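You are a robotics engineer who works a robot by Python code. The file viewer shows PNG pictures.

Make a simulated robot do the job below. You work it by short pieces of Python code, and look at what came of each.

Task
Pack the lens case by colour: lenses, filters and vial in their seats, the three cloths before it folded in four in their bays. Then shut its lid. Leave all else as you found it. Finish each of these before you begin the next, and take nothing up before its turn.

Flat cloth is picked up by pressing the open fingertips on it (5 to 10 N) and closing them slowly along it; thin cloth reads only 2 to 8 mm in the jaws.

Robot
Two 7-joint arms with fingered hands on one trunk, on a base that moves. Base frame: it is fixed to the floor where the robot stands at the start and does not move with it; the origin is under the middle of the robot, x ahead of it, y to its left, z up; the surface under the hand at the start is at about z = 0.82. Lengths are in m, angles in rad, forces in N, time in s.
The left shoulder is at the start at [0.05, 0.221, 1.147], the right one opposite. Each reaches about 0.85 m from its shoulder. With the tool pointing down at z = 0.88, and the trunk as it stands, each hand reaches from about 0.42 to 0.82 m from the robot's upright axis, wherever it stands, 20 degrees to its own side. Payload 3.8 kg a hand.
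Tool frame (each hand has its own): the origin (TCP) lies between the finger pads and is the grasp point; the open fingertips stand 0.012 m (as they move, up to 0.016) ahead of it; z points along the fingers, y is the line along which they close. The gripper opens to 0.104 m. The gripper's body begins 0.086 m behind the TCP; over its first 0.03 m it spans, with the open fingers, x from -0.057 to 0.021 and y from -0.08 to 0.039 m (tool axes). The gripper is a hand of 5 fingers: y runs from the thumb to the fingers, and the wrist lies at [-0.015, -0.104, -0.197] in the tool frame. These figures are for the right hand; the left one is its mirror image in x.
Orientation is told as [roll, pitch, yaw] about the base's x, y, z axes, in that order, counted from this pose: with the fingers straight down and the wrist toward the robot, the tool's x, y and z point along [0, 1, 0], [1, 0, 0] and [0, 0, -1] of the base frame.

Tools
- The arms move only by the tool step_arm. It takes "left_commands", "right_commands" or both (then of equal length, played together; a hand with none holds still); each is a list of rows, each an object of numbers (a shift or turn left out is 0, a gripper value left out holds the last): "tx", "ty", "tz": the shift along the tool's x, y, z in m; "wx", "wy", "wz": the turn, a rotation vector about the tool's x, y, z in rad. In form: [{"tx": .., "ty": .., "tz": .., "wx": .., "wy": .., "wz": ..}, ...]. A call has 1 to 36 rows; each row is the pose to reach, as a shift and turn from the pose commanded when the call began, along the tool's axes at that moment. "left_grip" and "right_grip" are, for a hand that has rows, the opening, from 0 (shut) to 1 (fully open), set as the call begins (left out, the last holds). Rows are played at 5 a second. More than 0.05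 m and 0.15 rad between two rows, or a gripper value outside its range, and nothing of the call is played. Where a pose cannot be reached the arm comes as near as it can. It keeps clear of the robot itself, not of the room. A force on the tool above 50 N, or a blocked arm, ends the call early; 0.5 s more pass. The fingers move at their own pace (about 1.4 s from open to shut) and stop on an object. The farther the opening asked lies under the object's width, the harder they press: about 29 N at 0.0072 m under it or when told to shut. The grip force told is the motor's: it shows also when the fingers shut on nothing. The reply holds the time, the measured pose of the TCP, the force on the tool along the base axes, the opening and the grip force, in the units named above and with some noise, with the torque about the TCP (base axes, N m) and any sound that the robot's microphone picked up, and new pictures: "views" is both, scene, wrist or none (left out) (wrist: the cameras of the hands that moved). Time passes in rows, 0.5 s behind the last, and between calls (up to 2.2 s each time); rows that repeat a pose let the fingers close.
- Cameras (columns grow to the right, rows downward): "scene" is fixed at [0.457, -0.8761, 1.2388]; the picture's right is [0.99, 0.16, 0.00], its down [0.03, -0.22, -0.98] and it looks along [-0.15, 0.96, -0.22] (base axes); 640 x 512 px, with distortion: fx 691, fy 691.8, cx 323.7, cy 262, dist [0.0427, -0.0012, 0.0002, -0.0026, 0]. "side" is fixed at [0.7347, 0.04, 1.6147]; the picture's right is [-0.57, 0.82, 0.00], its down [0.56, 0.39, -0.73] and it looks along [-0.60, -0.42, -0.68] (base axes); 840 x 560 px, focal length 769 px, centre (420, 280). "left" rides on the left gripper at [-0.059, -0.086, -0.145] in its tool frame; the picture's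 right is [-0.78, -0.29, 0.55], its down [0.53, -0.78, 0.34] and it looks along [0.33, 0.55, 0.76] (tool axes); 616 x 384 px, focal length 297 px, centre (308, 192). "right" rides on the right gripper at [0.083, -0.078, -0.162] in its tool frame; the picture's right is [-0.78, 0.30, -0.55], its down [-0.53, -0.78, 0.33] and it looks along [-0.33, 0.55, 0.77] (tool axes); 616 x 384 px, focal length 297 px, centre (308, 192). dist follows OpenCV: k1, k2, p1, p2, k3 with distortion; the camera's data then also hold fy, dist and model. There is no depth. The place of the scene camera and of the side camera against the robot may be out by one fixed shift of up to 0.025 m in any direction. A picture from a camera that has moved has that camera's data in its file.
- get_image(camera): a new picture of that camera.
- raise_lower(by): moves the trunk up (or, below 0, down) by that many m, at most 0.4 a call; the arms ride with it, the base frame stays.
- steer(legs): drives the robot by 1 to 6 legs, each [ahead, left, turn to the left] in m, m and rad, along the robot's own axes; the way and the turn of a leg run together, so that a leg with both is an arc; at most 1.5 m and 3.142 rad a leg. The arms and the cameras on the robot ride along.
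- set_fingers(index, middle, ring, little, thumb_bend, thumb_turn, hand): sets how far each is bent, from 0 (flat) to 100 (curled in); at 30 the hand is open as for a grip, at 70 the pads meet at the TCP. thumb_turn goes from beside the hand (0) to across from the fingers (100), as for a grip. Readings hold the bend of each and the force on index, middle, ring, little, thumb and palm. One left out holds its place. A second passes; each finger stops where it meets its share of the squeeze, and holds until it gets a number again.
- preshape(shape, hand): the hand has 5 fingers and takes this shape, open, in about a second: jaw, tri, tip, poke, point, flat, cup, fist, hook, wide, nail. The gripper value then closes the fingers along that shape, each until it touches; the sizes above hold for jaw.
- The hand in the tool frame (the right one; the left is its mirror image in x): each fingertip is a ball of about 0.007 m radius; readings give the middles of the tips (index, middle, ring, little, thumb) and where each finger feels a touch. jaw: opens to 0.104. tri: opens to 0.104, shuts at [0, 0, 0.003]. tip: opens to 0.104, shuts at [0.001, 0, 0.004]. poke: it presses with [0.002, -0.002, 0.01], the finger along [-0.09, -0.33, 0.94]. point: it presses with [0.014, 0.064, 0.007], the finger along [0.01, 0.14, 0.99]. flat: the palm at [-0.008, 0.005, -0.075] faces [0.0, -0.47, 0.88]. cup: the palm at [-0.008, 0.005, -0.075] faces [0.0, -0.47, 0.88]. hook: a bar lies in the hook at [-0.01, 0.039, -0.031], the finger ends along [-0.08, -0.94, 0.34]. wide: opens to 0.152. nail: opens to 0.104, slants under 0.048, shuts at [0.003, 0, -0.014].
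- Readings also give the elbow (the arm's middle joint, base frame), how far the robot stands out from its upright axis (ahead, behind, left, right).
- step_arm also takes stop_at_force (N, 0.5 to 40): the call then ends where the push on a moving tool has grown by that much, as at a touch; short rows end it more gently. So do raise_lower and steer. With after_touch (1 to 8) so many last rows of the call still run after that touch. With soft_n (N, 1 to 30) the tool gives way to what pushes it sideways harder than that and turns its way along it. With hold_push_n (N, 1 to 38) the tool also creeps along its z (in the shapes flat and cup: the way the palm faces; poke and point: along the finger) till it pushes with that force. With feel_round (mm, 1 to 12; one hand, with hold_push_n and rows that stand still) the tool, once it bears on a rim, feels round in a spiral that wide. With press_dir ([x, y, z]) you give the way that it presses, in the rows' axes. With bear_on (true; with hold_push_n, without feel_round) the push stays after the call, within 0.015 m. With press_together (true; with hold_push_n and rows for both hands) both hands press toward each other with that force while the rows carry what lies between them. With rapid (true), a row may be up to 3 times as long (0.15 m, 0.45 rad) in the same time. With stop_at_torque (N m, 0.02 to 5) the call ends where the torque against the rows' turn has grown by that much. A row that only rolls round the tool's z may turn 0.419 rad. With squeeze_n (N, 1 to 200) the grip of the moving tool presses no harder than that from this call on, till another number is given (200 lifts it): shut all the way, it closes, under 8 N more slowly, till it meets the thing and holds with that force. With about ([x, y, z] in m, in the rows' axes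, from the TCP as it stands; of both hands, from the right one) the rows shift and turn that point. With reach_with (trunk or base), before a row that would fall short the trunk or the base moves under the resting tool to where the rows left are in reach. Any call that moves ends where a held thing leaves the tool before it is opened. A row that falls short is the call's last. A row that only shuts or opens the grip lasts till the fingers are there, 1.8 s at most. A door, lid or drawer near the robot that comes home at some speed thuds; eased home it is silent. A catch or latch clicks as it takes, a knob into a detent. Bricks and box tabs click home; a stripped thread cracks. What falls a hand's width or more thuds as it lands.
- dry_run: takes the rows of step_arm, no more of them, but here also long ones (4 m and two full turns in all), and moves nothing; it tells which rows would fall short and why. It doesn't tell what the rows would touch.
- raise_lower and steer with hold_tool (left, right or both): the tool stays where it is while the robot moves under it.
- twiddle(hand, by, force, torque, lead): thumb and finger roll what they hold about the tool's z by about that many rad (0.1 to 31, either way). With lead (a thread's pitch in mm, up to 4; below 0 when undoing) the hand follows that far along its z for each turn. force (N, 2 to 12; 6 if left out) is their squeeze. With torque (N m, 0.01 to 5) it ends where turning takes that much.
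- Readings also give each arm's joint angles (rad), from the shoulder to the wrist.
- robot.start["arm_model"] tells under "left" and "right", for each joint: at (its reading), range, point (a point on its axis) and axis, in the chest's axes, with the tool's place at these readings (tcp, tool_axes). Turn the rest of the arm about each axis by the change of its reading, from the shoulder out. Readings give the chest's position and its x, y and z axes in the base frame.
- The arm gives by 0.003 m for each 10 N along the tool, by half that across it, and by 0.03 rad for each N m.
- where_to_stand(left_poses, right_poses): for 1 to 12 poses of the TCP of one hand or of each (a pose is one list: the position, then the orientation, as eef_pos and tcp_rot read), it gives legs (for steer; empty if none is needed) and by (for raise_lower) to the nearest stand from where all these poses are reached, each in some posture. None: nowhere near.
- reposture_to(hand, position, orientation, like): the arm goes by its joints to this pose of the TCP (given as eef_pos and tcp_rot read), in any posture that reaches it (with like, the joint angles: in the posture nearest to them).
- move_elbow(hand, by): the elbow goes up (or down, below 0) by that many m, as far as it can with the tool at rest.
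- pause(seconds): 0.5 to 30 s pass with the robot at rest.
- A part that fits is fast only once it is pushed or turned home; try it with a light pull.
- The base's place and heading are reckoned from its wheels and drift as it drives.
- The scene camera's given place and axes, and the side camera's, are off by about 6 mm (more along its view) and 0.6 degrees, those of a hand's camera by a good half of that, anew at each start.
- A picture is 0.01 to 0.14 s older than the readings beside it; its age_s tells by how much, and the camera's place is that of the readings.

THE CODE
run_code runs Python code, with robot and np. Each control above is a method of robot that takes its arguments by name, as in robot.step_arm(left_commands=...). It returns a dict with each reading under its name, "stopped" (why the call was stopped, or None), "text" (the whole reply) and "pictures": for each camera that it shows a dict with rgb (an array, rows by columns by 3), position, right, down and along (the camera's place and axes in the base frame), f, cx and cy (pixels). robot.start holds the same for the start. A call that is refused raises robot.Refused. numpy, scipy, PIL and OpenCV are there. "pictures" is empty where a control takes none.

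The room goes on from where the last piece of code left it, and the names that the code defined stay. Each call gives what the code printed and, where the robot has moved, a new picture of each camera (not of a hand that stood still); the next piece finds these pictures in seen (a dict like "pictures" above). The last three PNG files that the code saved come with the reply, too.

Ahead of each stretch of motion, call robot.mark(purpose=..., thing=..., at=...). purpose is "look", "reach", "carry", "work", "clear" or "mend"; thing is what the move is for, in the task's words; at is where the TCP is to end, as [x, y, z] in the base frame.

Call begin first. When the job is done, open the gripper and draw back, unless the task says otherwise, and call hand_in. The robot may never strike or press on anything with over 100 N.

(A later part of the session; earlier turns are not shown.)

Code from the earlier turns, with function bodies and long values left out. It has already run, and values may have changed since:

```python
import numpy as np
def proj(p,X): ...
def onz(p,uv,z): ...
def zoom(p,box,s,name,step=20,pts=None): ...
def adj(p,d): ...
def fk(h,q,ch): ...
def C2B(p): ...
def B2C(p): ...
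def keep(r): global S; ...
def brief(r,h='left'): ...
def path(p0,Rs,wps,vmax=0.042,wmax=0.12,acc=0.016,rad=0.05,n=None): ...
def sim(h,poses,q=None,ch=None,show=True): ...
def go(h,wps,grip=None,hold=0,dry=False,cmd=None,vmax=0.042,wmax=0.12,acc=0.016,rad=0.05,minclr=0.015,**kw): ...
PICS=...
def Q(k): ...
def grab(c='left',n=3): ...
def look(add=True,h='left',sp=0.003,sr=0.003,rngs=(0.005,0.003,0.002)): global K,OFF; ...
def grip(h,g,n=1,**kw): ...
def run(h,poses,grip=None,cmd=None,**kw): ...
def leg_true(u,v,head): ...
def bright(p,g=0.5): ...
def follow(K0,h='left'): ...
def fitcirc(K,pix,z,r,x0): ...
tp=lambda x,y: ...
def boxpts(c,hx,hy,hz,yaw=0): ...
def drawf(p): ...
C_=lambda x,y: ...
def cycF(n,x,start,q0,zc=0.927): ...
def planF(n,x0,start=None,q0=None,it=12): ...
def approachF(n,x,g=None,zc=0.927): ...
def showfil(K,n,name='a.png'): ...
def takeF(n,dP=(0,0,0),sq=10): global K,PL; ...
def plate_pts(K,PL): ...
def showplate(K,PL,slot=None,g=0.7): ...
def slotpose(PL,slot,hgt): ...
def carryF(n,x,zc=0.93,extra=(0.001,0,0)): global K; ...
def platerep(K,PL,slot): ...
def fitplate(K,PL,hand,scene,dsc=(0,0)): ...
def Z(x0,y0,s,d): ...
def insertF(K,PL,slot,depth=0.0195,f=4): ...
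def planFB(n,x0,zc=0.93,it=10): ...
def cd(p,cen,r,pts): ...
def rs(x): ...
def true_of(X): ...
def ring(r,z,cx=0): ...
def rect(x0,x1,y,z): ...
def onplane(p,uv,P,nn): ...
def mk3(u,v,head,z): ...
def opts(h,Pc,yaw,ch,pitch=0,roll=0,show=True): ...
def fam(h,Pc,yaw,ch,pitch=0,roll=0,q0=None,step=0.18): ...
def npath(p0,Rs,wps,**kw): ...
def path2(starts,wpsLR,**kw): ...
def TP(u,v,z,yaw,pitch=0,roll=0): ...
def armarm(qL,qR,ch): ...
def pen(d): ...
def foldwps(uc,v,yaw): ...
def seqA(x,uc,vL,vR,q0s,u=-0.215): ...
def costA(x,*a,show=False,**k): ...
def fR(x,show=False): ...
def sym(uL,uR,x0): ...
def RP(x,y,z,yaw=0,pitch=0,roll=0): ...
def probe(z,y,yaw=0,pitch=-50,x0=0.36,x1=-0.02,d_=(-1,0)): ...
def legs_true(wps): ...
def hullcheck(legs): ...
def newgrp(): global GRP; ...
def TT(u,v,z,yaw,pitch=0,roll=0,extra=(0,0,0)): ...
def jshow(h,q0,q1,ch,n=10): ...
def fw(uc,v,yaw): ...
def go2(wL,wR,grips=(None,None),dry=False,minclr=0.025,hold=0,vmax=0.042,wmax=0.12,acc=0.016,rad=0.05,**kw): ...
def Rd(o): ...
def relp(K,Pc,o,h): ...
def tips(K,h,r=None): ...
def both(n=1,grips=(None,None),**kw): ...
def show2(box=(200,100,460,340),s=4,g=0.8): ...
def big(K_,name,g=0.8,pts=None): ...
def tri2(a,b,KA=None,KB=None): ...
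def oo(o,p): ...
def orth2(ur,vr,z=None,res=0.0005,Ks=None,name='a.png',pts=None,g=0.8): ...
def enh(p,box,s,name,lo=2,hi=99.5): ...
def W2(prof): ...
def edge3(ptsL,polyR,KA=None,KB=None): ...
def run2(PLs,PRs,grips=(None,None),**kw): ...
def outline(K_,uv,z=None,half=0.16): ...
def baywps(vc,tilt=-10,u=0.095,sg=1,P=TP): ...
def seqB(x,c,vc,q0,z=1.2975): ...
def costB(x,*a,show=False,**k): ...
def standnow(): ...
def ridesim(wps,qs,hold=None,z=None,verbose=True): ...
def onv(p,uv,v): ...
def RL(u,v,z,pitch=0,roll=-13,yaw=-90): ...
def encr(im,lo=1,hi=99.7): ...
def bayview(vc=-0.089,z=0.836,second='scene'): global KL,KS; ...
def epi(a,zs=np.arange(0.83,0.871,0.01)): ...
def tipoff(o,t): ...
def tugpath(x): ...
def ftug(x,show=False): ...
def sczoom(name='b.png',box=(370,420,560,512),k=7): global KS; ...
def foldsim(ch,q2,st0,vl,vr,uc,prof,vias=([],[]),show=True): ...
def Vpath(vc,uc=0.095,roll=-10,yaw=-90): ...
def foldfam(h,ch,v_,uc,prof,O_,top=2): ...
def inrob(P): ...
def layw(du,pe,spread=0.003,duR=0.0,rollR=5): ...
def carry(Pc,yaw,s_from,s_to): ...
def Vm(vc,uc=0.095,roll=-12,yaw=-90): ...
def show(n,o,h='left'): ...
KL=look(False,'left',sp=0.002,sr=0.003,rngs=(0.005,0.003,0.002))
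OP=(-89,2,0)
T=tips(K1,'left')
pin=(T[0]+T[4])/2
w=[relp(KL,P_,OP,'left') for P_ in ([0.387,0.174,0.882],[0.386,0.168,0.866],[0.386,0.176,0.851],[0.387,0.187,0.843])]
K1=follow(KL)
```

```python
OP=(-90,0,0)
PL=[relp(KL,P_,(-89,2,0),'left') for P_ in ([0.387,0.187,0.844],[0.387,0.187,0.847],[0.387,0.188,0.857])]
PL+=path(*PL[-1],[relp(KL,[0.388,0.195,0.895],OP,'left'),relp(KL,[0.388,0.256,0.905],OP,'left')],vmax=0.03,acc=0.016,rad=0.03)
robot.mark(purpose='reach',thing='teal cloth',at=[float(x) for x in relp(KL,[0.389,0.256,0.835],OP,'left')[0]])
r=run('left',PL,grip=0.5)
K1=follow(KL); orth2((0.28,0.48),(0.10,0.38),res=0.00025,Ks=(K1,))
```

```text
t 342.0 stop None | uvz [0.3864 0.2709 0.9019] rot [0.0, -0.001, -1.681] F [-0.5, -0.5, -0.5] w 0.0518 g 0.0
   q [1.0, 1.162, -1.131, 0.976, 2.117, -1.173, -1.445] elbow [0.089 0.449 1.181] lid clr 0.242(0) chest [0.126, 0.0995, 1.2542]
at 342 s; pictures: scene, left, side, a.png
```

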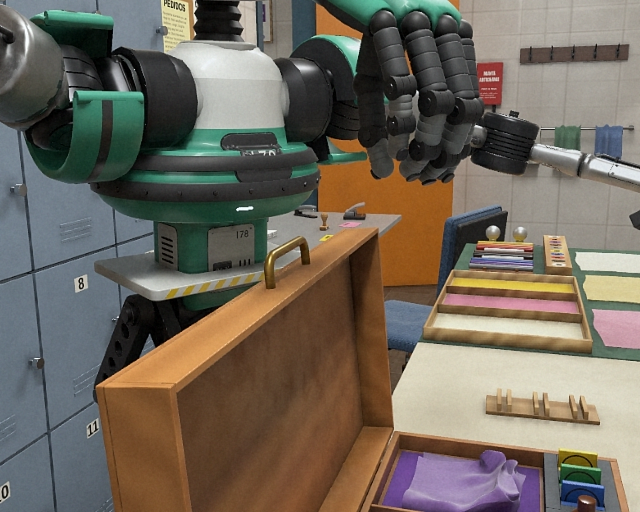

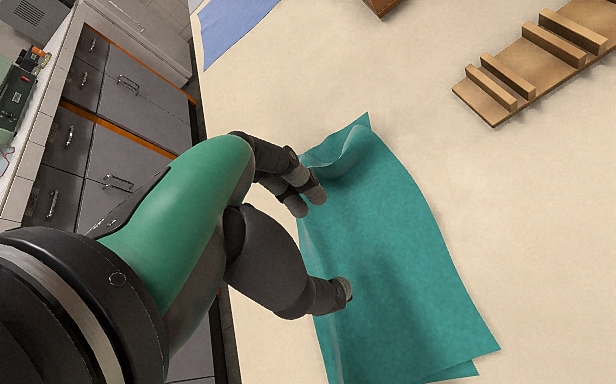

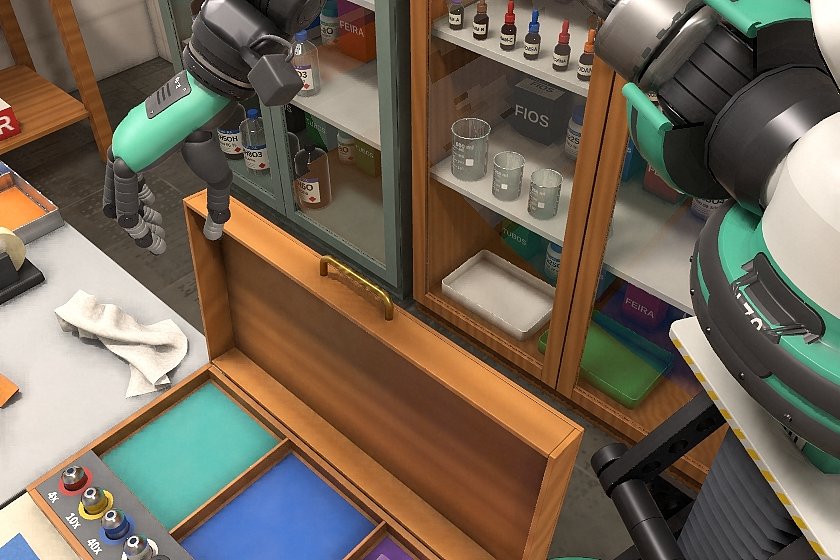

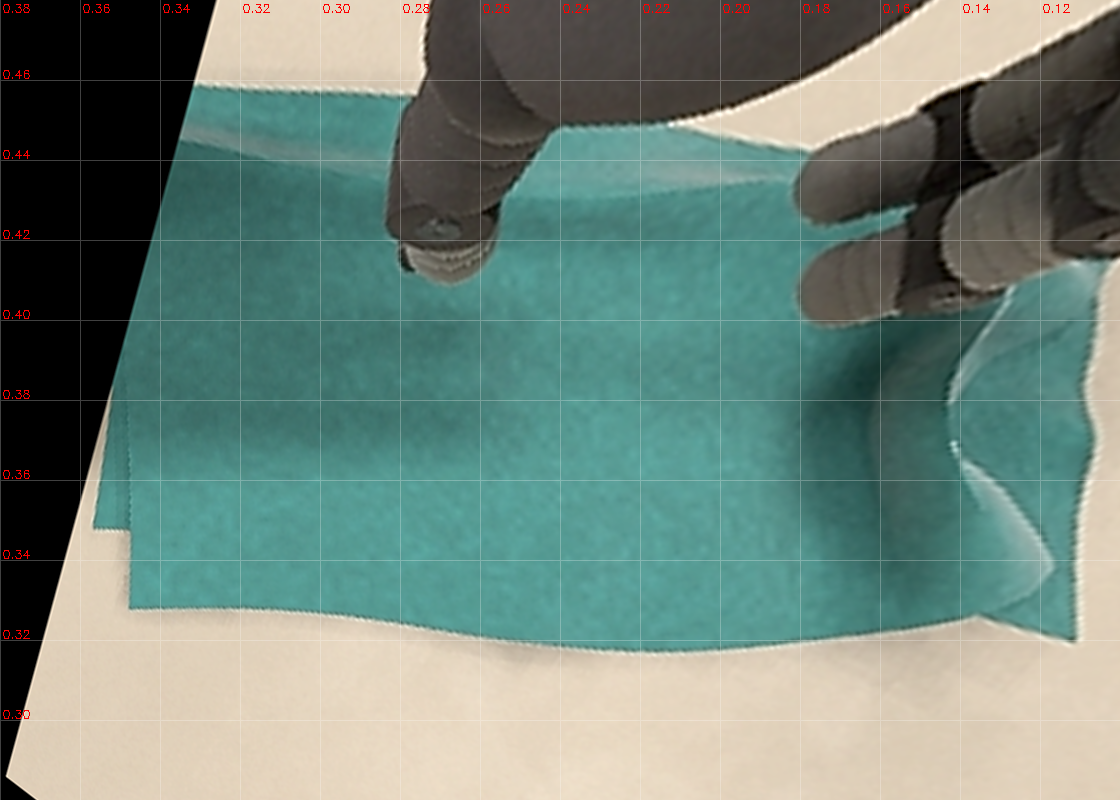

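```python
OP=(-93,0.5,0)
w=[relp(KL,[0.387,0.229,0.865],OP,'left'),relp(KL,[0.387,0.229,0.8395],OP,'left')]
robot.mark(purpose='reach',thing='teal cloth',at=[float(x) for x in w[-1][0]])
r=go('left',w,vmax=0.025,acc=0.012,rad=0.02)
robot.mark(purpose='work',thing='teal cloth',at=[float(x) for x in w[-1][0]])
r=grip('left',0.5,4,hold_push_n=8)
r=grip('left',0,11,hold_push_n=8,squeeze_n=7)
K1=follow(KL); print(B2C(K1['tool'][0]).round(4)); big(K1,'a.png')
```

```text
t 343.3 stop None | uvz [0.3861 0.243  0.836 ] rot [-0.005, -0.007, -1.726] F [-0.5, -0.5, -0.3] w 0.0518 g 0.1
   q [0.949, 0.969, -1.115, 0.756, 2.103, -1.154, -1.585] elbow [0.101 0.405 1.147] lid clr 0.242(0) chest [0.1261, 0.0997, 1.2542]
   sim q [ 0.958  0.974 -1.142  0.758  2.126 -1.147 -1.597] rows 5
t 344.4 stop None | uvz [0.386  0.2424 0.8309] rot [0.004, -0.012, -1.731] F [-2.1, -0.1, 9.8] w 0.0525 g 0.0
   q [0.944, 0.946, -1.107, 0.716, 2.107, -1.157, -1.618] elbow [0.101 0.399 1.143] lid clr 0.243(0) chest [0.1241, 0.0998, 1.2542]
   tips [[-0.0091, 0.0328, 0.0046], [0.0092, 0.0323, 0.004], [0.0251, -0.0068, -0.0562], [0.0368, -0.0077, -0.0616], [0.0003, -0.0343, 0.003]] ff [0.0, 0.0, 0.1, 0.1, 0.0, 0.1]
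t 347.1 stop None | uvz [0.3864 0.2435 0.8318] rot [0.007, -0.009, -1.728] F [-1.3, 1.1, 10.6] w 0.0 g 6.7
   q [0.942, 0.956, -1.108, 0.735, 2.101, -1.148, -1.606] elbow [0.1   0.402 1.144] lid clr 0.243(0) chest [0.1245, 0.0998, 1.2541]
   tips [[-0.0089, 0.0013, 0.0039], [0.0091, 0.003, 0.0051], [0.0251, -0.0068, -0.0562], [0.0374, -0.0085, -0.0631], [0.0003, -0.0132, 0.0041]] ff [0.0, 0.0, 0.0, 0.0, 0.6, 0.1]
[0.3864 0.229  0.8349]
at 347 s; pictures: scene, left, side, a.png
```

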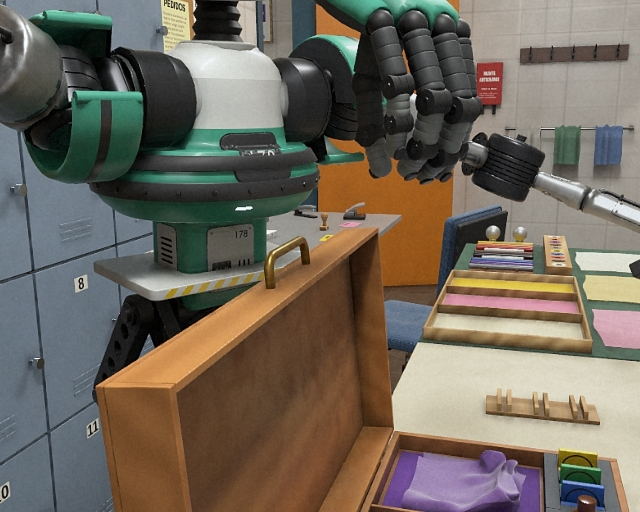

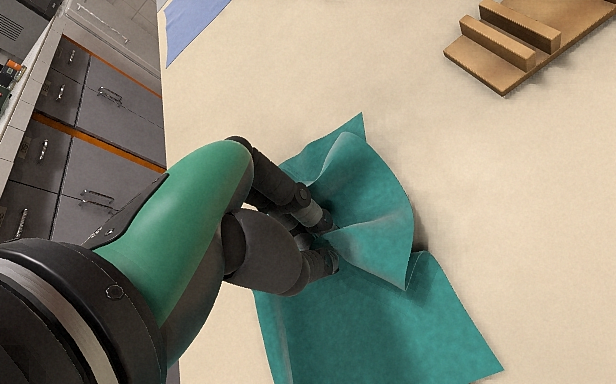

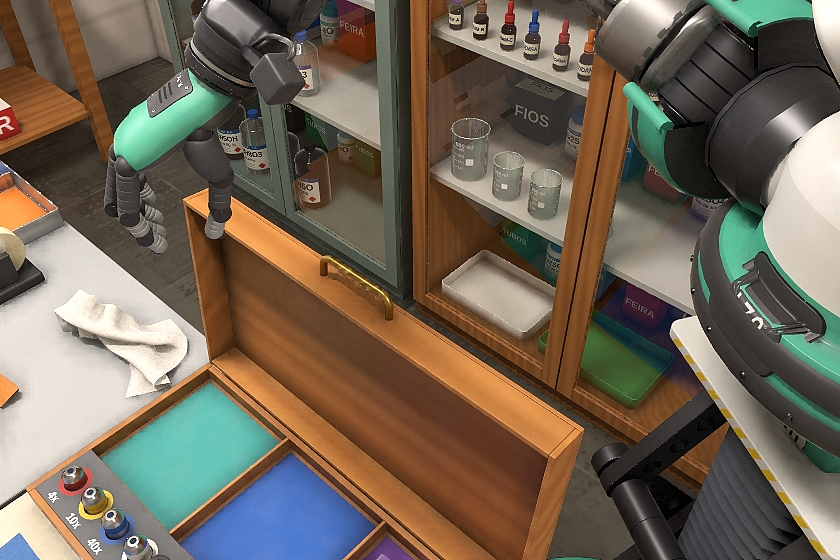

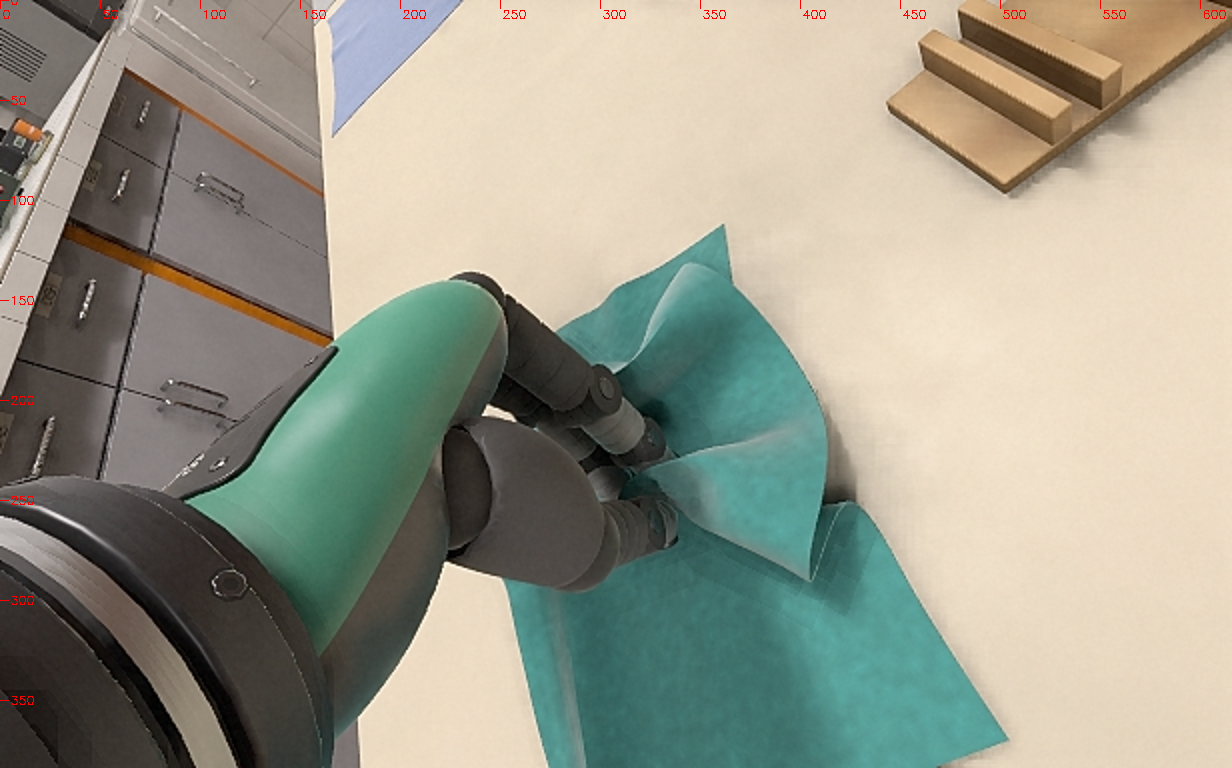

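```python
orth2((0.28,0.48),(0.08,0.36),res=0.00025,Ks=(K1,))
```

```text
at 347 s; pictures: a.png
```

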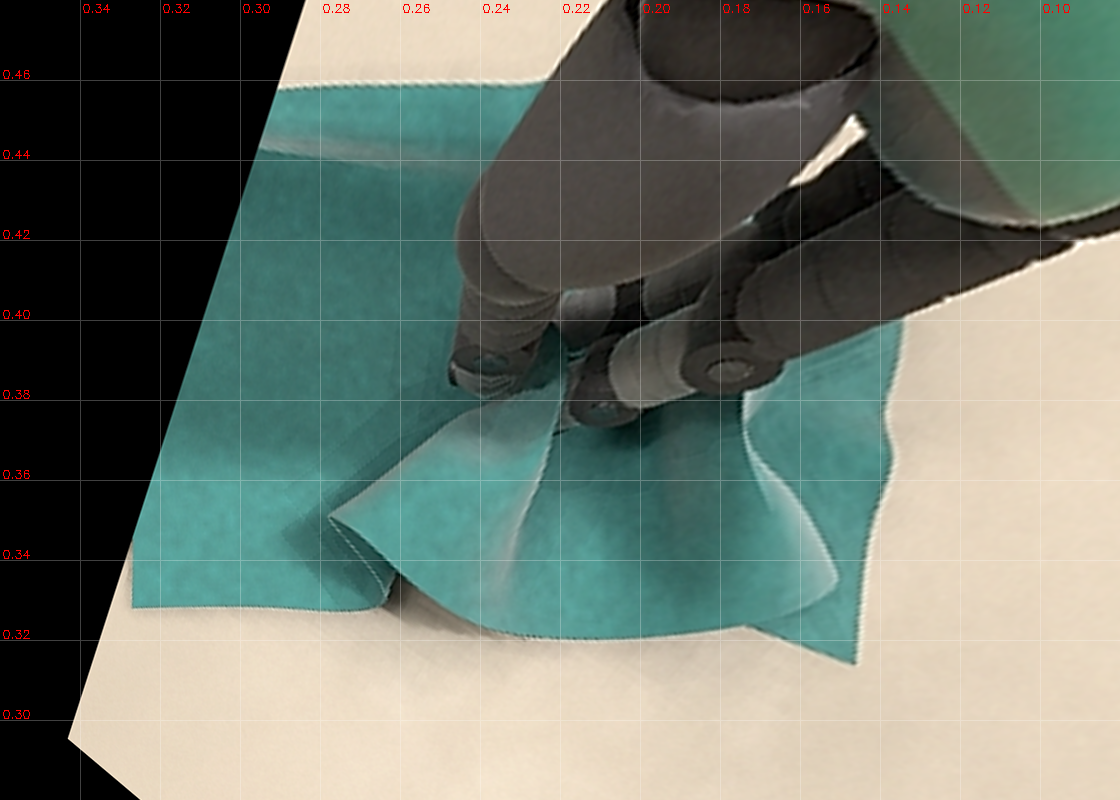

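```python
w=[relp(KL,[0.386,0.229,0.897],OP,'left')]
robot.mark(purpose='carry',thing='teal cloth',at=[float(x) for x in C2B([0.095,-0.466,0.858])])
r=go('left',w,grip=0,vmax=0.016,acc=0.005,squeeze_n=20)
K1=follow(KL); big(K1,'a.png'); print(S['left_fingertips'],S['left_finger forces'])
```

```text
t 349.1 stop None | uvz [0.3858 0.2436 0.8926] rot [-0.004, -0.012, -1.732] F [-0.7, -0.6, -0.6] w 0.0 g 20.1
   q [0.983, 1.084, -1.077, 0.937, 2.063, -1.196, -1.459] elbow [0.095 0.431 1.169] lid clr 0.242(0) chest [0.1261, 0.0996, 1.2542]
   sim q [ 0.999  1.088 -1.107  0.939  2.078 -1.187 -1.461] rows 7
[[-0.0086, 0.0013, 0.0047], [0.0101, 0.0007, 0.0045], [0.0252, -0.0044, -0.0664], [0.0364, -0.0052, -0.07], [0.0008, -0.0123, 0.004]] [0.1, 0.0, 0.0, 0.1, 0.1, 0.0]
at 349 s; pictures: scene, left, side, a.png
```

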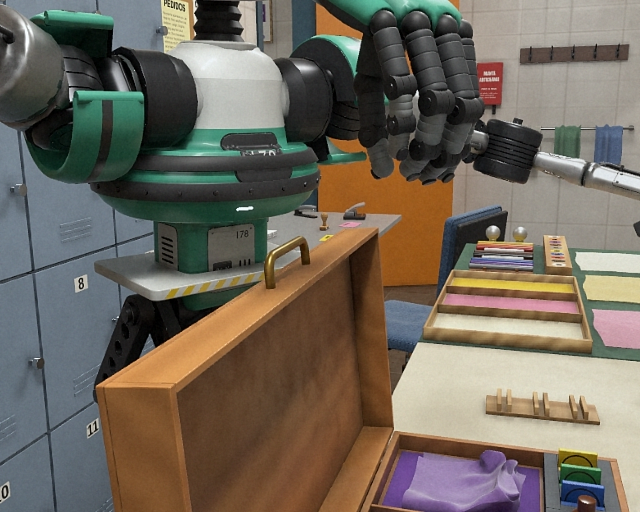

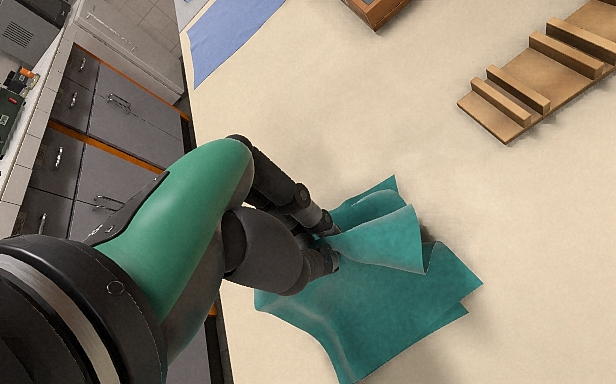

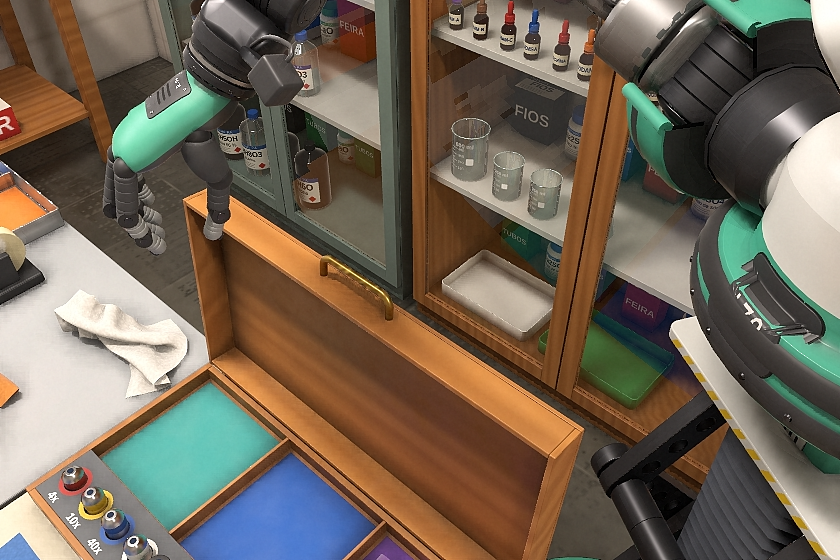

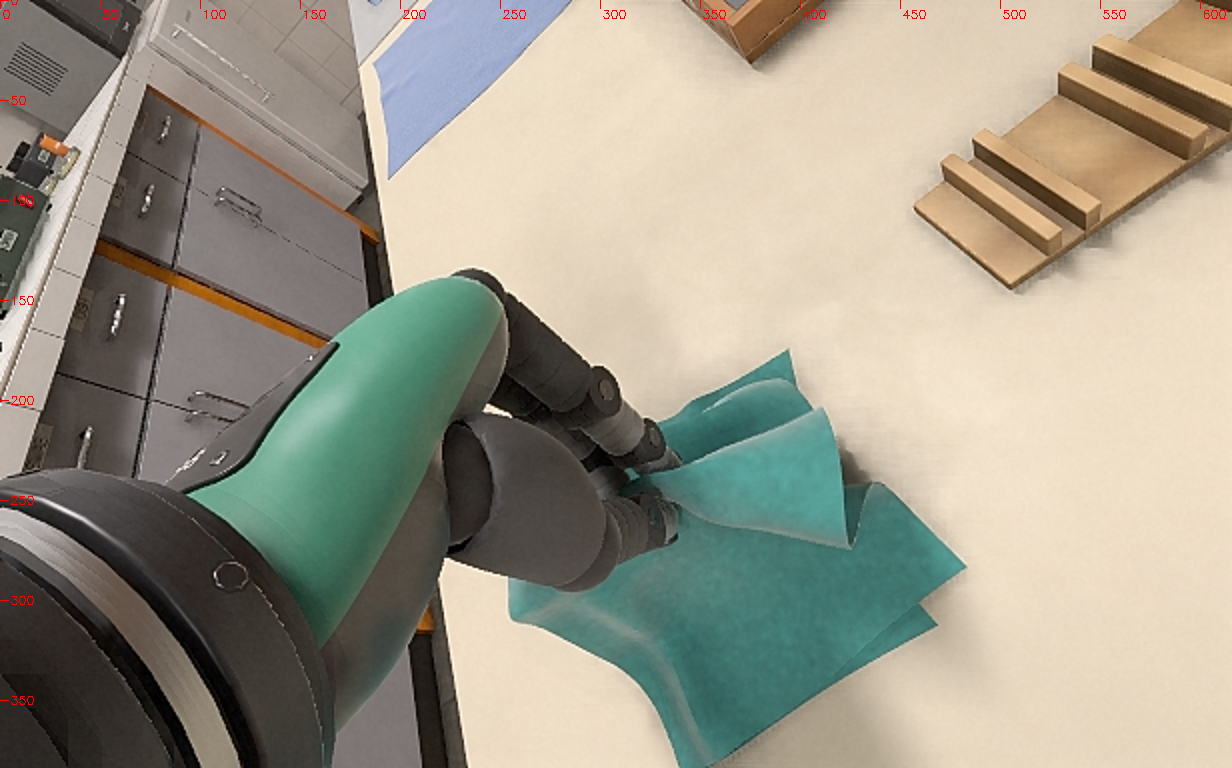

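```python
for px in [(394.5,175),(468,312),(483,283)]: print([B2C(onz(Q(K1),px,z)).round(3).tolist() for z in (0.822,0.84)])
stB=standnow(); zc=S['chest position'][2]; chB=mk3(*stB,zc); qL=np.array(S['left_joint angles'])
def Cp(vc,uc=0.095,roll=-12,yaw=-90):
    return [TP(uc,vc+dv,z,yaw,p,roll) for dv,z,p in [(0.10,1.003,0),(0.064,0.972,-3),(0.021,0.945,-6),(-0.021,0.905,-9),(-0.052,0.858,-10)]]
for up,stC in (((0.27,0.13,1.04),(-0.283,-0.2,-33)),((0.22,0.10,1.04),(-0.283,-0.22,-33)),((0.16,0.08,1.04),(-0.283,-0.22,-33))):
    chC=mk3(*stC,zc)
    o=sim('left',path(*fk('left',qL,chB)[:2],[TP(0.38,0.225,0.99,-92,0,0),TP(*up,-90,0,-8)]),qL,chB,show=False); show('up',o); q1=o[-1][3]
    qs,_=ridesim([stC],{'left':q1,'right':np.array(S['right_joint angles'])})
    o=sim('left',path(*fk('left',q1,chC)[:2],Cp(-0.414),vmax=0.025,rad=0.02),q1,chC,show=False); show('C',o); print([ (round(k[0],3),k[1]) for k in o[::3]])
    hullcheck(legs_true([stC]))
```

```text
[[0.323, 0.175, 0.822], [0.322, 0.186, 0.84]]
[[0.334, 0.296, 0.822], [0.332, 0.298, 0.84]]
[[0.315, 0.284, 0.822], [0.315, 0.287, 0.84]]
   up 9 {'clr': 5.18, 'q6': 2.66, 'lim': 3.07, 'elb': 2.75, 'dq': 2.29, 'err': 1.49} [ 1.14  1.34 -1.05  1.71  1.98 -1.2  -0.71] [0.09 0.47 1.22]
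{'left': (np.float64(0.072), 0, np.float64(0.92)), 'right': (np.float64(0.118), 40, np.float64(0.08))} {'left': ([0.27, -0.19, 1.04], [0.09, 0.16, 1.22], [1.14, 1.34, -1.05, 1.71, 1.98, -1.2, -0.71]), 'right': ([0.07, -0.65, 1.19], [-0.35, -0.67, 1.36], [2.24, 0.89, -1.92, 1.78, 1.5, -1.19, 0.85])}
   C 19 {'clr': 0.79, 'q6': 2.15, 'lim': 3.32, 'elb': 4.37, 'dq': 3.36, 'err': 1.5} [ 1.1   0.46 -1.39  1.46  1.31 -0.98 -0.  ] [ 0.12 -0.07  1.12]
[(np.float64(0.072), 0), (np.float64(0.072), 0), (np.float64(0.072), 0), (np.float64(0.069), 47), (np.float64(0.052), 47), (np.float64(0.04), 47), (np.float64(0.036), 47)]
table clr [0.02  0.02  0.02  0.02  0.021] min 0.020 legs 0.060 end [-0.283 -0.2  ] -33.0
   up 10 {'clr': 5.18, 'q6': 2.46, 'lim': 3.11, 'elb': 2.75, 'dq': 1.95, 'err': 1.49} [ 1.12  1.37 -1.06  1.91  1.92 -1.11 -0.54] [0.08 0.48 1.22]
{'left': (np.float64(0.072), 0, np.float64(0.83)), 'right': (np.float64(0.119), 40, np.float64(0.08))} {'left': ([0.22, -0.24, 1.04], [0.08, 0.14, 1.22], [1.12, 1.37, -1.06, 1.91, 1.92, -1.11, -0.54]), 'right': ([0.07, -0.67, 1.19], [-0.35, -0.69, 1.36], [2.24, 0.89, -1.92, 1.78, 1.5, -1.19, 0.85])}
   C 16 {'clr': 0.79, 'q6': 2.12, 'lim': 3.66, 'elb': 4.62, 'dq': 3.25, 'err': 1.5} [ 1.08  0.53 -1.37  1.54  1.3  -0.98  0.  ] [ 0.12 -0.07  1.11]
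[(np.float64(0.072), 0), (np.float64(0.072), 0), (np.float64(0.07), 47), (np.float64(0.053), 47), (np.float64(0.04), 47), (np.float64(0.036), 47)]
table clr [0.02  0.02  0.02  0.02  0.021] min 0.020 legs 0.061 end [-0.283 -0.22 ] -33.0
   up 11 {'clr': 3.81, 'q6': 2.28, 'lim': 3.11, 'elb': 2.76, 'dq': 1.72, 'err': 1.49} [ 1.1   1.41 -1.06  2.13  1.84 -1.02 -0.36] [0.07 0.49 1.23]
{'left': (np.float64(0.072), 0, np.float64(0.83)), 'right': (np.float64(0.119), 40, np.float64(0.08))} {'left': ([0.16, -0.26, 1.04], [0.08, 0.15, 1.23], [1.1, 1.41, -1.06, 2.13, 1.84, -1.02, -0.36]), 'right': ([0.07, -0.67, 1.19], [-0.35, -0.69, 1.36], [2.24, 0.89, -1.92, 1.78, 1.5, -1.19, 0.85])}
   C 14 {'clr': 0.79, 'q6': 2.13, 'lim': 3.73, 'elb': 4.62, 'dq': 3.33, 'err': 1.5} [ 1.07  0.53 -1.36  1.54  1.29 -0.99  0.  ] [ 0.12 -0.07  1.11]
[(np.float64(0.072), 0), (np.float64(0.072), 0), (np.float64(0.058), 47), (np.float64(0.042), 47), (np.float64(0.036), 47)]
table clr [0.02  0.02  0.02  0.02  0.021] min 0.020 legs 0.061 end [-0.283 -0.22 ] -33.0
at 349 s; pictures: none, as the robot has not moved
```

```python
w=[relp(KL,[0.382,0.226,0.985],(-92,0,0),'left'),relp(KL,[0.19,0.09,1.045],(-90,0,-8),'left')]
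r=go('left',w,vmax=0.034,acc=0.009,rad=0.05)
K1=look(True,'left',sp=0.003,sr=0.003); big(K1,'a.png'); 
KS=dict(p=adj(grab('scene',3),PICS[5]['d']),d=np.zeros(6)); U=proj(Q(KS),C2B(np.array([[0.19,0.09,0.98]])))[0].astype(int); zoom(bright(Q(KS),0.7),(U[0]-70,U[1]-75,min(640,U[0]+70),U[1]+75),7,'b.png',20)
```

```text
t 352.1 stop None | uvz [0.1927 0.0998 1.042 ] rot [-0.14, -0.003, -1.679] F [-0.4, -0.8, -0.5] w 0.0 g 19.8
   q [1.103, 1.365, -1.058, 1.976, 1.885, -1.08, -0.466] elbow [0.066 0.49  1.223] lid clr 0.209(43) chest [0.126, 0.0997, 1.2537]
   sim q [ 1.115  1.366 -1.074  1.978  1.884 -1.077 -0.463] rows 13
pnp n 127 med res 0.08 px d [  2.8 -10.2   4.9  -1.2   7.6  -8. ] sd [0.9 0.5 0.6 1.  1.6 0.9]
true tcp [0.1958 0.0878 1.0415] true-told [  3.  -12.   -0.5] tool z in case [-0.1415 -0.0027 -0.9899]
at 353 s; pictures: scene, left, side, a.png, b.png
```

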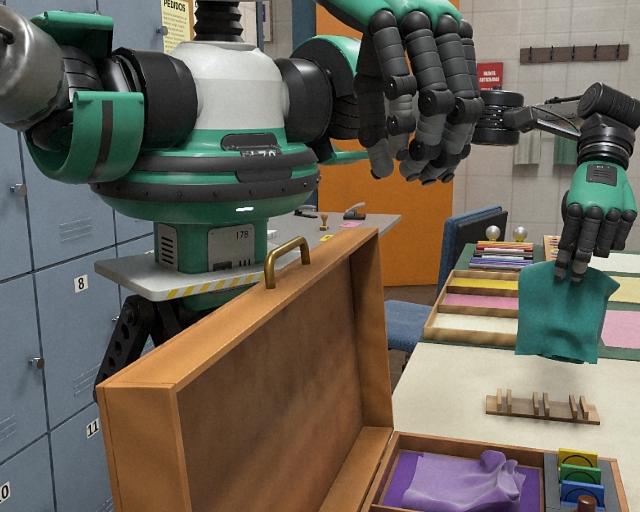

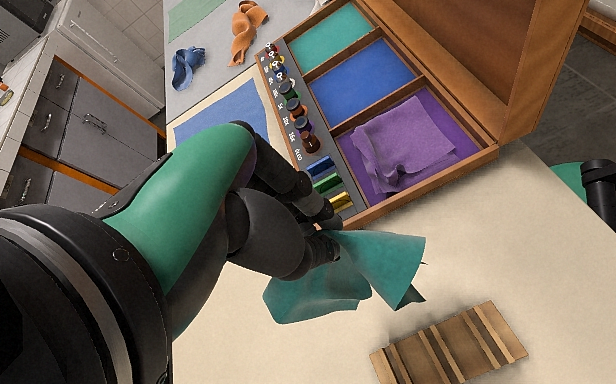

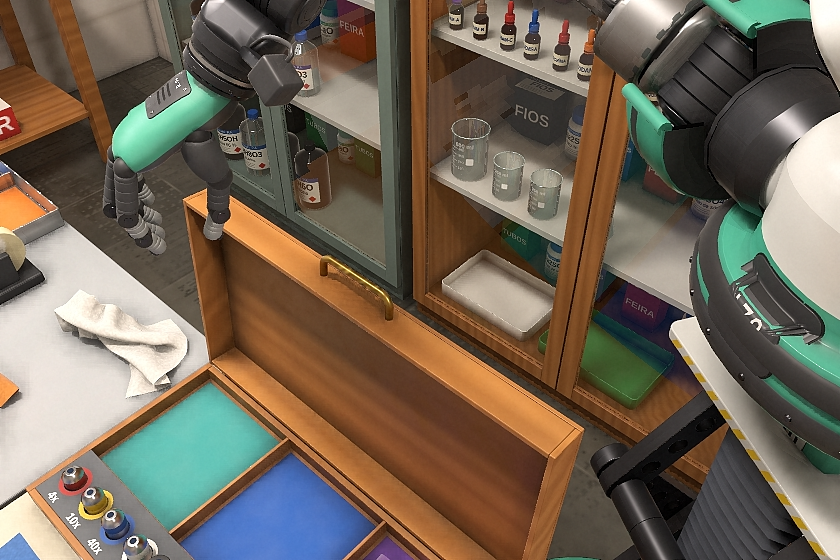

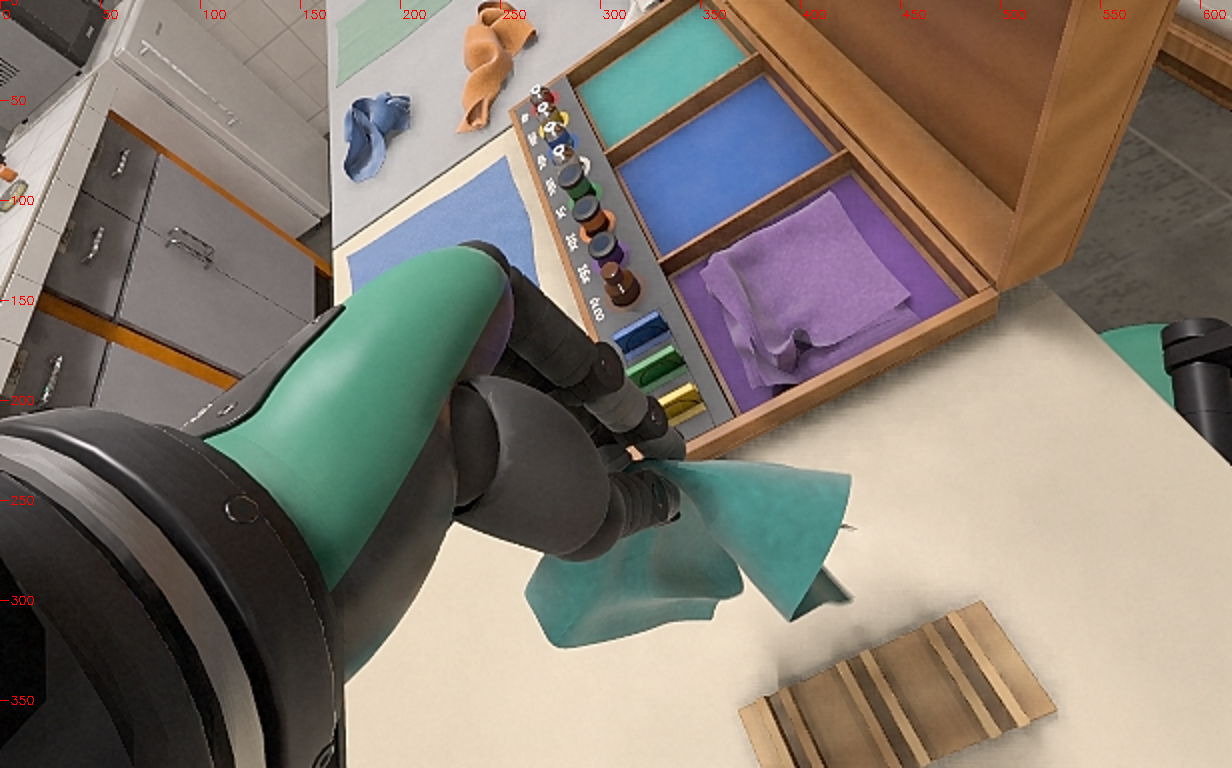

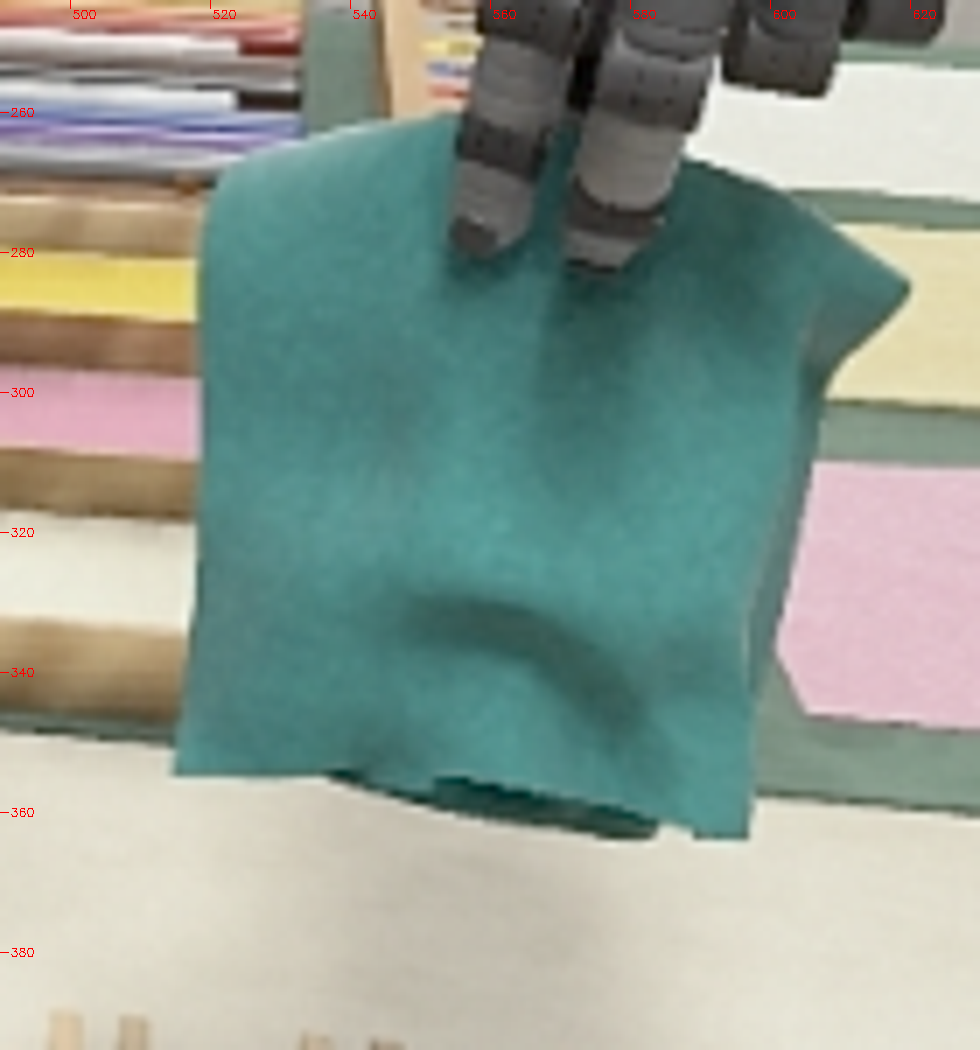

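```python
T0=B2C(K1['tool'][0]); print(T0.round(4))
for a,b in [((428,264),(514.5,354.5)),((356,309),(583,364)),((356,309),(597,364)),((425,301),(537,354)),((425,238),(519,275)),((263,297),(620,285))]:
    P,e=tri2(a,b,K1,KS); print(a,b,(P-T0).round(3),e)
for a in [(356,309),(371,297),(425,301),(396,310),(280,323)]:
    print(a,[(round(z,2),np.round(proj(Q(KS),onz(Q(K1),a,T0[2]+z)[None])[0],0).tolist(),np.round((B2C(onz(Q(K1),a,T0[2]+z))-T0)[:2],3).tolist()) for z in (0,-0.03,-0.06,-0.09,-0.11,-0.125)])
Ksd=dict(p=adj(grab('side',1),PICS[6]['d']),d=np.zeros(6))
for px in [(130,397),(188,345),(165,388),(175,322),(55,310)]: print('rag',B2C(onz(Q(Ksd),px,0.83)).round(3))
```

```text
[0.1958 0.0878 1.0415]
(428, 264) (514.5, 354.5) [-0.056  0.018 -0.117] 4.7
(356, 309) (583, 364) [ 0.026  0.028 -0.125] 0.2
(356, 309) (597, 364) [ 0.035  0.027 -0.125] 16.2
(425, 301) (537, 354) [-0.033  0.045 -0.123] 5.9
(425, 238) (519, 275) [-0.058  0.029 -0.013] 0.5
(263, 297) (620, 285) [ 0.061  0.018 -0.016] 0.3
(356, 309) [(0, [562.0, 263.0], [-0.006, 0.053]), (-0.03, [567.0, 287.0], [0.002, 0.047]), (-0.06, [572.0, 311.0], [0.01, 0.041]), (-0.09, [577.0, 335.0], [0.017, 0.035]), (-0.11, [581.0, 352.0], [0.023, 0.031]), (-0.12, [583.0, 364.0], [0.027, 0.028])]
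(371, 297) [(0, [553.0, 263.0], [-0.016, 0.051]), (-0.03, [557.0, 287.0], [-0.01, 0.044]), (-0.06, [560.0, 311.0], [-0.005, 0.037]), (-0.09, [564.0, 335.0], [0.001, 0.031]), (-0.11, [566.0, 352.0], [0.005, 0.026]), (-0.12, [568.0, 364.0], [0.008, 0.023])]
(425, 301) [(0, [533.0, 260.0], [-0.042, 0.063]), (-0.03, [533.0, 283.0], [-0.04, 0.058]), (-0.06, [533.0, 306.0], [-0.039, 0.054]), (-0.09, [532.0, 329.0], [-0.038, 0.05]), (-0.11, [532.0, 344.0], [-0.037, 0.047]), (-0.12, [532.0, 355.0], [-0.036, 0.044])]
(396, 310) [(0, [545.0, 261.0], [-0.026, 0.062]), (-0.03, [547.0, 284.0], [-0.022, 0.057]), (-0.06, [549.0, 307.0], [-0.018, 0.052]), (-0.09, [551.0, 331.0], [-0.014, 0.048]), (-0.11, [553.0, 346.0], [-0.011, 0.044]), (-0.12, [554.0, 358.0], [-0.009, 0.042])]
(280, 323) [(0, [603.0, 267.0], [0.043, 0.044]), (-0.03, [616.0, 292.0], [0.059, 0.036]), (-0.06, [629.0, 318.0], [0.075, 0.028]), (-0.09, [642.0, 344.0], [0.091, 0.02]), (-0.11, [651.0, 362.0], [0.102, 0.015]), (-0.12, [658.0, 375.0], [0.11, 0.011])]
rag [ 0.101 -0.544  0.83 ]
rag [-0.003 -0.565  0.83 ]
rag [ 0.062 -0.524  0.83 ]
rag [-0.016 -0.616  0.83 ]
rag [ 0.088 -0.763  0.83 ]
at 353 s; pictures: none, as the robot has not moved
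```

```python
stB=standnow(); qL=np.array(S['left_joint angles'])
layT=[(-0.545,1.0,5),(-0.54,0.963,6),(-0.50,0.953,9),(-0.45,0.938,12),(-0.40,0.905,16),(-0.364,0.861,18)]
for stC in ((-0.283,-0.22,-33),(-0.283,-0.27,-33),(-0.283,-0.32,-33)):
    chC=mk3(*stC,zc); print(stC); hullcheck(legs_true([stC]))
    qs,_=ridesim([stC],{'left':qL,'right':np.array(S['right_joint angles'])})
    W=[TP(0.097,v,z,-90,p,-5) for v,z,p in layT]
    o=sim('left',path(*fk('left',qL,chC)[:2],[TP(0.11,-0.47,1.03,-90,3,-6)]+W[:1],vmax=0.03,rad=0.04),qL,chC,show=False); show('over',o); print('   aa',min(armarm(k[3],qs['right'],chC) for k in o))
    o=sim('left',path(*W[0],W[1:],vmax=0.018,rad=0.02),o[-1][3],chC,show=False); show('lay',o); print([ (round(k[0],3),k[1]) for k in o[::2]], min(armarm(k[3],qs['right'],chC) for k in o))
```

```text
(-0.283, -0.22, -33)
table clr [0.02  0.02  0.02  0.02  0.021] min 0.020 legs 0.061 end [-0.283 -0.22 ] -33.0
{'left': (np.float64(0.071), 0, np.float64(0.83)), 'right': (np.float64(0.118), 40, np.float64(0.08))} {'left': ([0.19, -0.25, 1.03], [0.08, 0.14, 1.22], [1.1, 1.36, -1.06, 1.98, 1.88, -1.08, -0.47]), 'right': ([0.07, -0.67, 1.19], [-0.35, -0.69, 1.36], [2.24, 0.89, -1.92, 1.78, 1.5, -1.2, 0.85])}
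   over 12 {'clr': 1.21, 'q6': 2.13, 'lim': 3.54, 'elb': 5.03, 'dq': 3.36, 'err': 1.5} [ 1.24  0.48 -1.28  1.66  1.23 -0.96  0.13] [ 0.14 -0.1   1.15]
   aa 0.14495464014500947
   lay 15 {'clr': 0.25, 'q6': 0.63, 'lim': 3.57, 'elb': 5.03, 'dq': 3.51, 'err': 1.49} [ 0.82  1.11 -1.38  1.99  1.39 -0.29 -0.35] [0.09 0.1  1.14]
[(np.float64(0.046), 47), (np.float64(0.026), 47), (np.float64(0.021), 47), (np.float64(0.02), 47), (np.float64(0.018), 47), (np.float64(0.016), 47), (np.float64(0.013), 47), (np.float64(0.011), 47)] 0.1540129724385922
(-0.283, -0.27, -33)
table clr [0.02  0.02  0.02  0.02  0.021] min 0.020 legs 0.062 end [-0.283 -0.27 ] -33.0
{'left': (np.float64(0.071), 0, np.float64(0.75)), 'right': (np.float64(0.12), 40, np.float64(0.08))} {'left': ([0.19, -0.3, 1.03], [0.08, 0.09, 1.22], [1.1, 1.36, -1.06, 1.98, 1.88, -1.08, -0.47]), 'right': ([0.07, -0.72, 1.19], [-0.35, -0.74, 1.36], [2.24, 0.89, -1.92, 1.78, 1.5, -1.2, 0.85])}
   over 11 {'clr': 1.21, 'q6': 2.13, 'lim': 3.74, 'elb': 5.63, 'dq': 3.42, 'err': 1.5} [ 1.2   0.65 -1.25  1.84  1.23 -0.96  0.15] [ 0.14 -0.1   1.15]
   aa 0.17687200467848724
   lay 15 {'clr': 0.25, 'q6': 0.54, 'lim': 4.23, 'elb': 5.63, 'dq': 1.99, 'err': 1.49} [ 0.74  1.26 -1.35  2.06  1.7  -0.24 -0.69] [0.07 0.08 1.16]
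[(np.float64(0.046), 47), (np.float64(0.026), 47), (np.float64(0.021), 47), (np.float64(0.02), 47), (np.float64(0.018), 47), (np.float64(0.016), 47), (np.float64(0.013), 47), (np.float64(0.011), 47)] 0.18502149125594924
(-0.283, -0.32, -33)
table clr [0.02  0.02  0.02  0.02  0.021] min 0.020 legs 0.063 end [-0.283 -0.32 ] -33.0
{'left': (np.float64(0.053), 0, np.float64(1.0)), 'right': (np.float64(0.121), 40, np.float64(0.08))} {'left': ([0.19, -0.35, 1.03], [0.08, 0.04, 1.22], [1.1, 1.36, -1.06, 1.98, 1.88, -1.08, -0.47]), 'right': ([0.07, -0.77, 1.19], [-0.35, -0.79, 1.36], [2.24, 0.89, -1.92, 1.78, 1.5, -1.2, 0.85])}
   over 9 {'clr': 1.18, 'q6': 2.1, 'lim': 3.76, 'elb': 6.15, 'dq': 2.91, 'err': 1.5} [ 1.15  0.82 -1.23  1.99  1.26 -0.94  0.13] [ 0.14 -0.1   1.16]
   aa 0.21488917269249844
   lay 15 {'clr': 0.25, 'q6': 0.53, 'lim': 2.8, 'elb': 6.14, 'dq': 1.35, 'err': 1.49} [ 0.58  1.41 -1.25  2.1   2.16 -0.24 -1.18] [0.05 0.06 1.19]
[(np.float64(0.046), 47), (np.float64(0.026), 47), (np.float64(0.021), 47), (np.float64(0.02), 47), (np.float64(0.018), 47), (np.float64(0.016), 47), (np.float64(0.013), 47), (np.float64(0.011), 47)] 0.22218128689196368
at 353 s; pictures: none, as the robot has not moved
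```

```python
stC=(-0.284,-0.22,-33); lg=legs_true([stC])
robot.mark(purpose='carry',thing='teal cloth',at=[float(x) for x in C2B([0.097,-0.364,0.861])])
r=keep(robot.steer(legs=[[float(a) for a in l] for l in lg])); print(r['stopped']); newgrp(); brief(r,'left'); brief(r,'right')
KL=look(True,'left',sp=0.006,sr=0.005,rngs=(0.008,0.004,0.002))
try: KR=look(True,'right',sp=0.006,sr=0.005,rngs=(0.008,0.004,0.002))
except Exception as e: print(e)
```

```text
None
t 355.5 stop None | uvz [ 0.1988 -0.2337  1.0421] rot [-0.139, -0.004, -1.675] F [-0.6, -0.7, -0.5] w 0.0 g 19.9
   q [1.103, 1.365, -1.059, 1.976, 1.887, -1.08, -0.468] elbow [0.071 0.157 1.223] lid clr 0.075(0) chest [0.0881, -0.2341, 1.2535]
t 355.5 stop None | uvz [ 0.0855 -0.6584  1.2013] rot [-0.002, 0.0, -0.616] F [0.5, -0.1, 0.2] w 0.0304 g 0.0
   q [2.241, 0.894, -1.915, 1.782, 1.499, -1.196, 0.852] elbow [-0.334 -0.689  1.363] lid clr 0.196(40) chest [0.0881, -0.2341, 1.2535]
pnp n 94 med res 0.08 px d [ -1.7  -7.3   5.   -2.8   8.9 -14.7] sd [0.7 0.9 0.7 2.3 1.5 0.9]
true tcp [ 0.1962 -0.2442  1.0418] true-told [ -2.6 -10.4  -0.3] tool z in case [-0.1416 -0.0051 -0.9899]
pnp n 25 med res 0.10 px d [ -9.8  -7.8  -1.2   0.4  -7.4 -31.6] sd [2.  2.5 3.8 4.8 5.3 1.8]
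true tcp [ 0.0704 -0.6651  1.2047] true-told [-15.1  -6.7   3.4] tool z in case [ 1.4e-03 -5.0e-04 -1.0e+00]
at 356 s; pictures: scene, right, left, side
```

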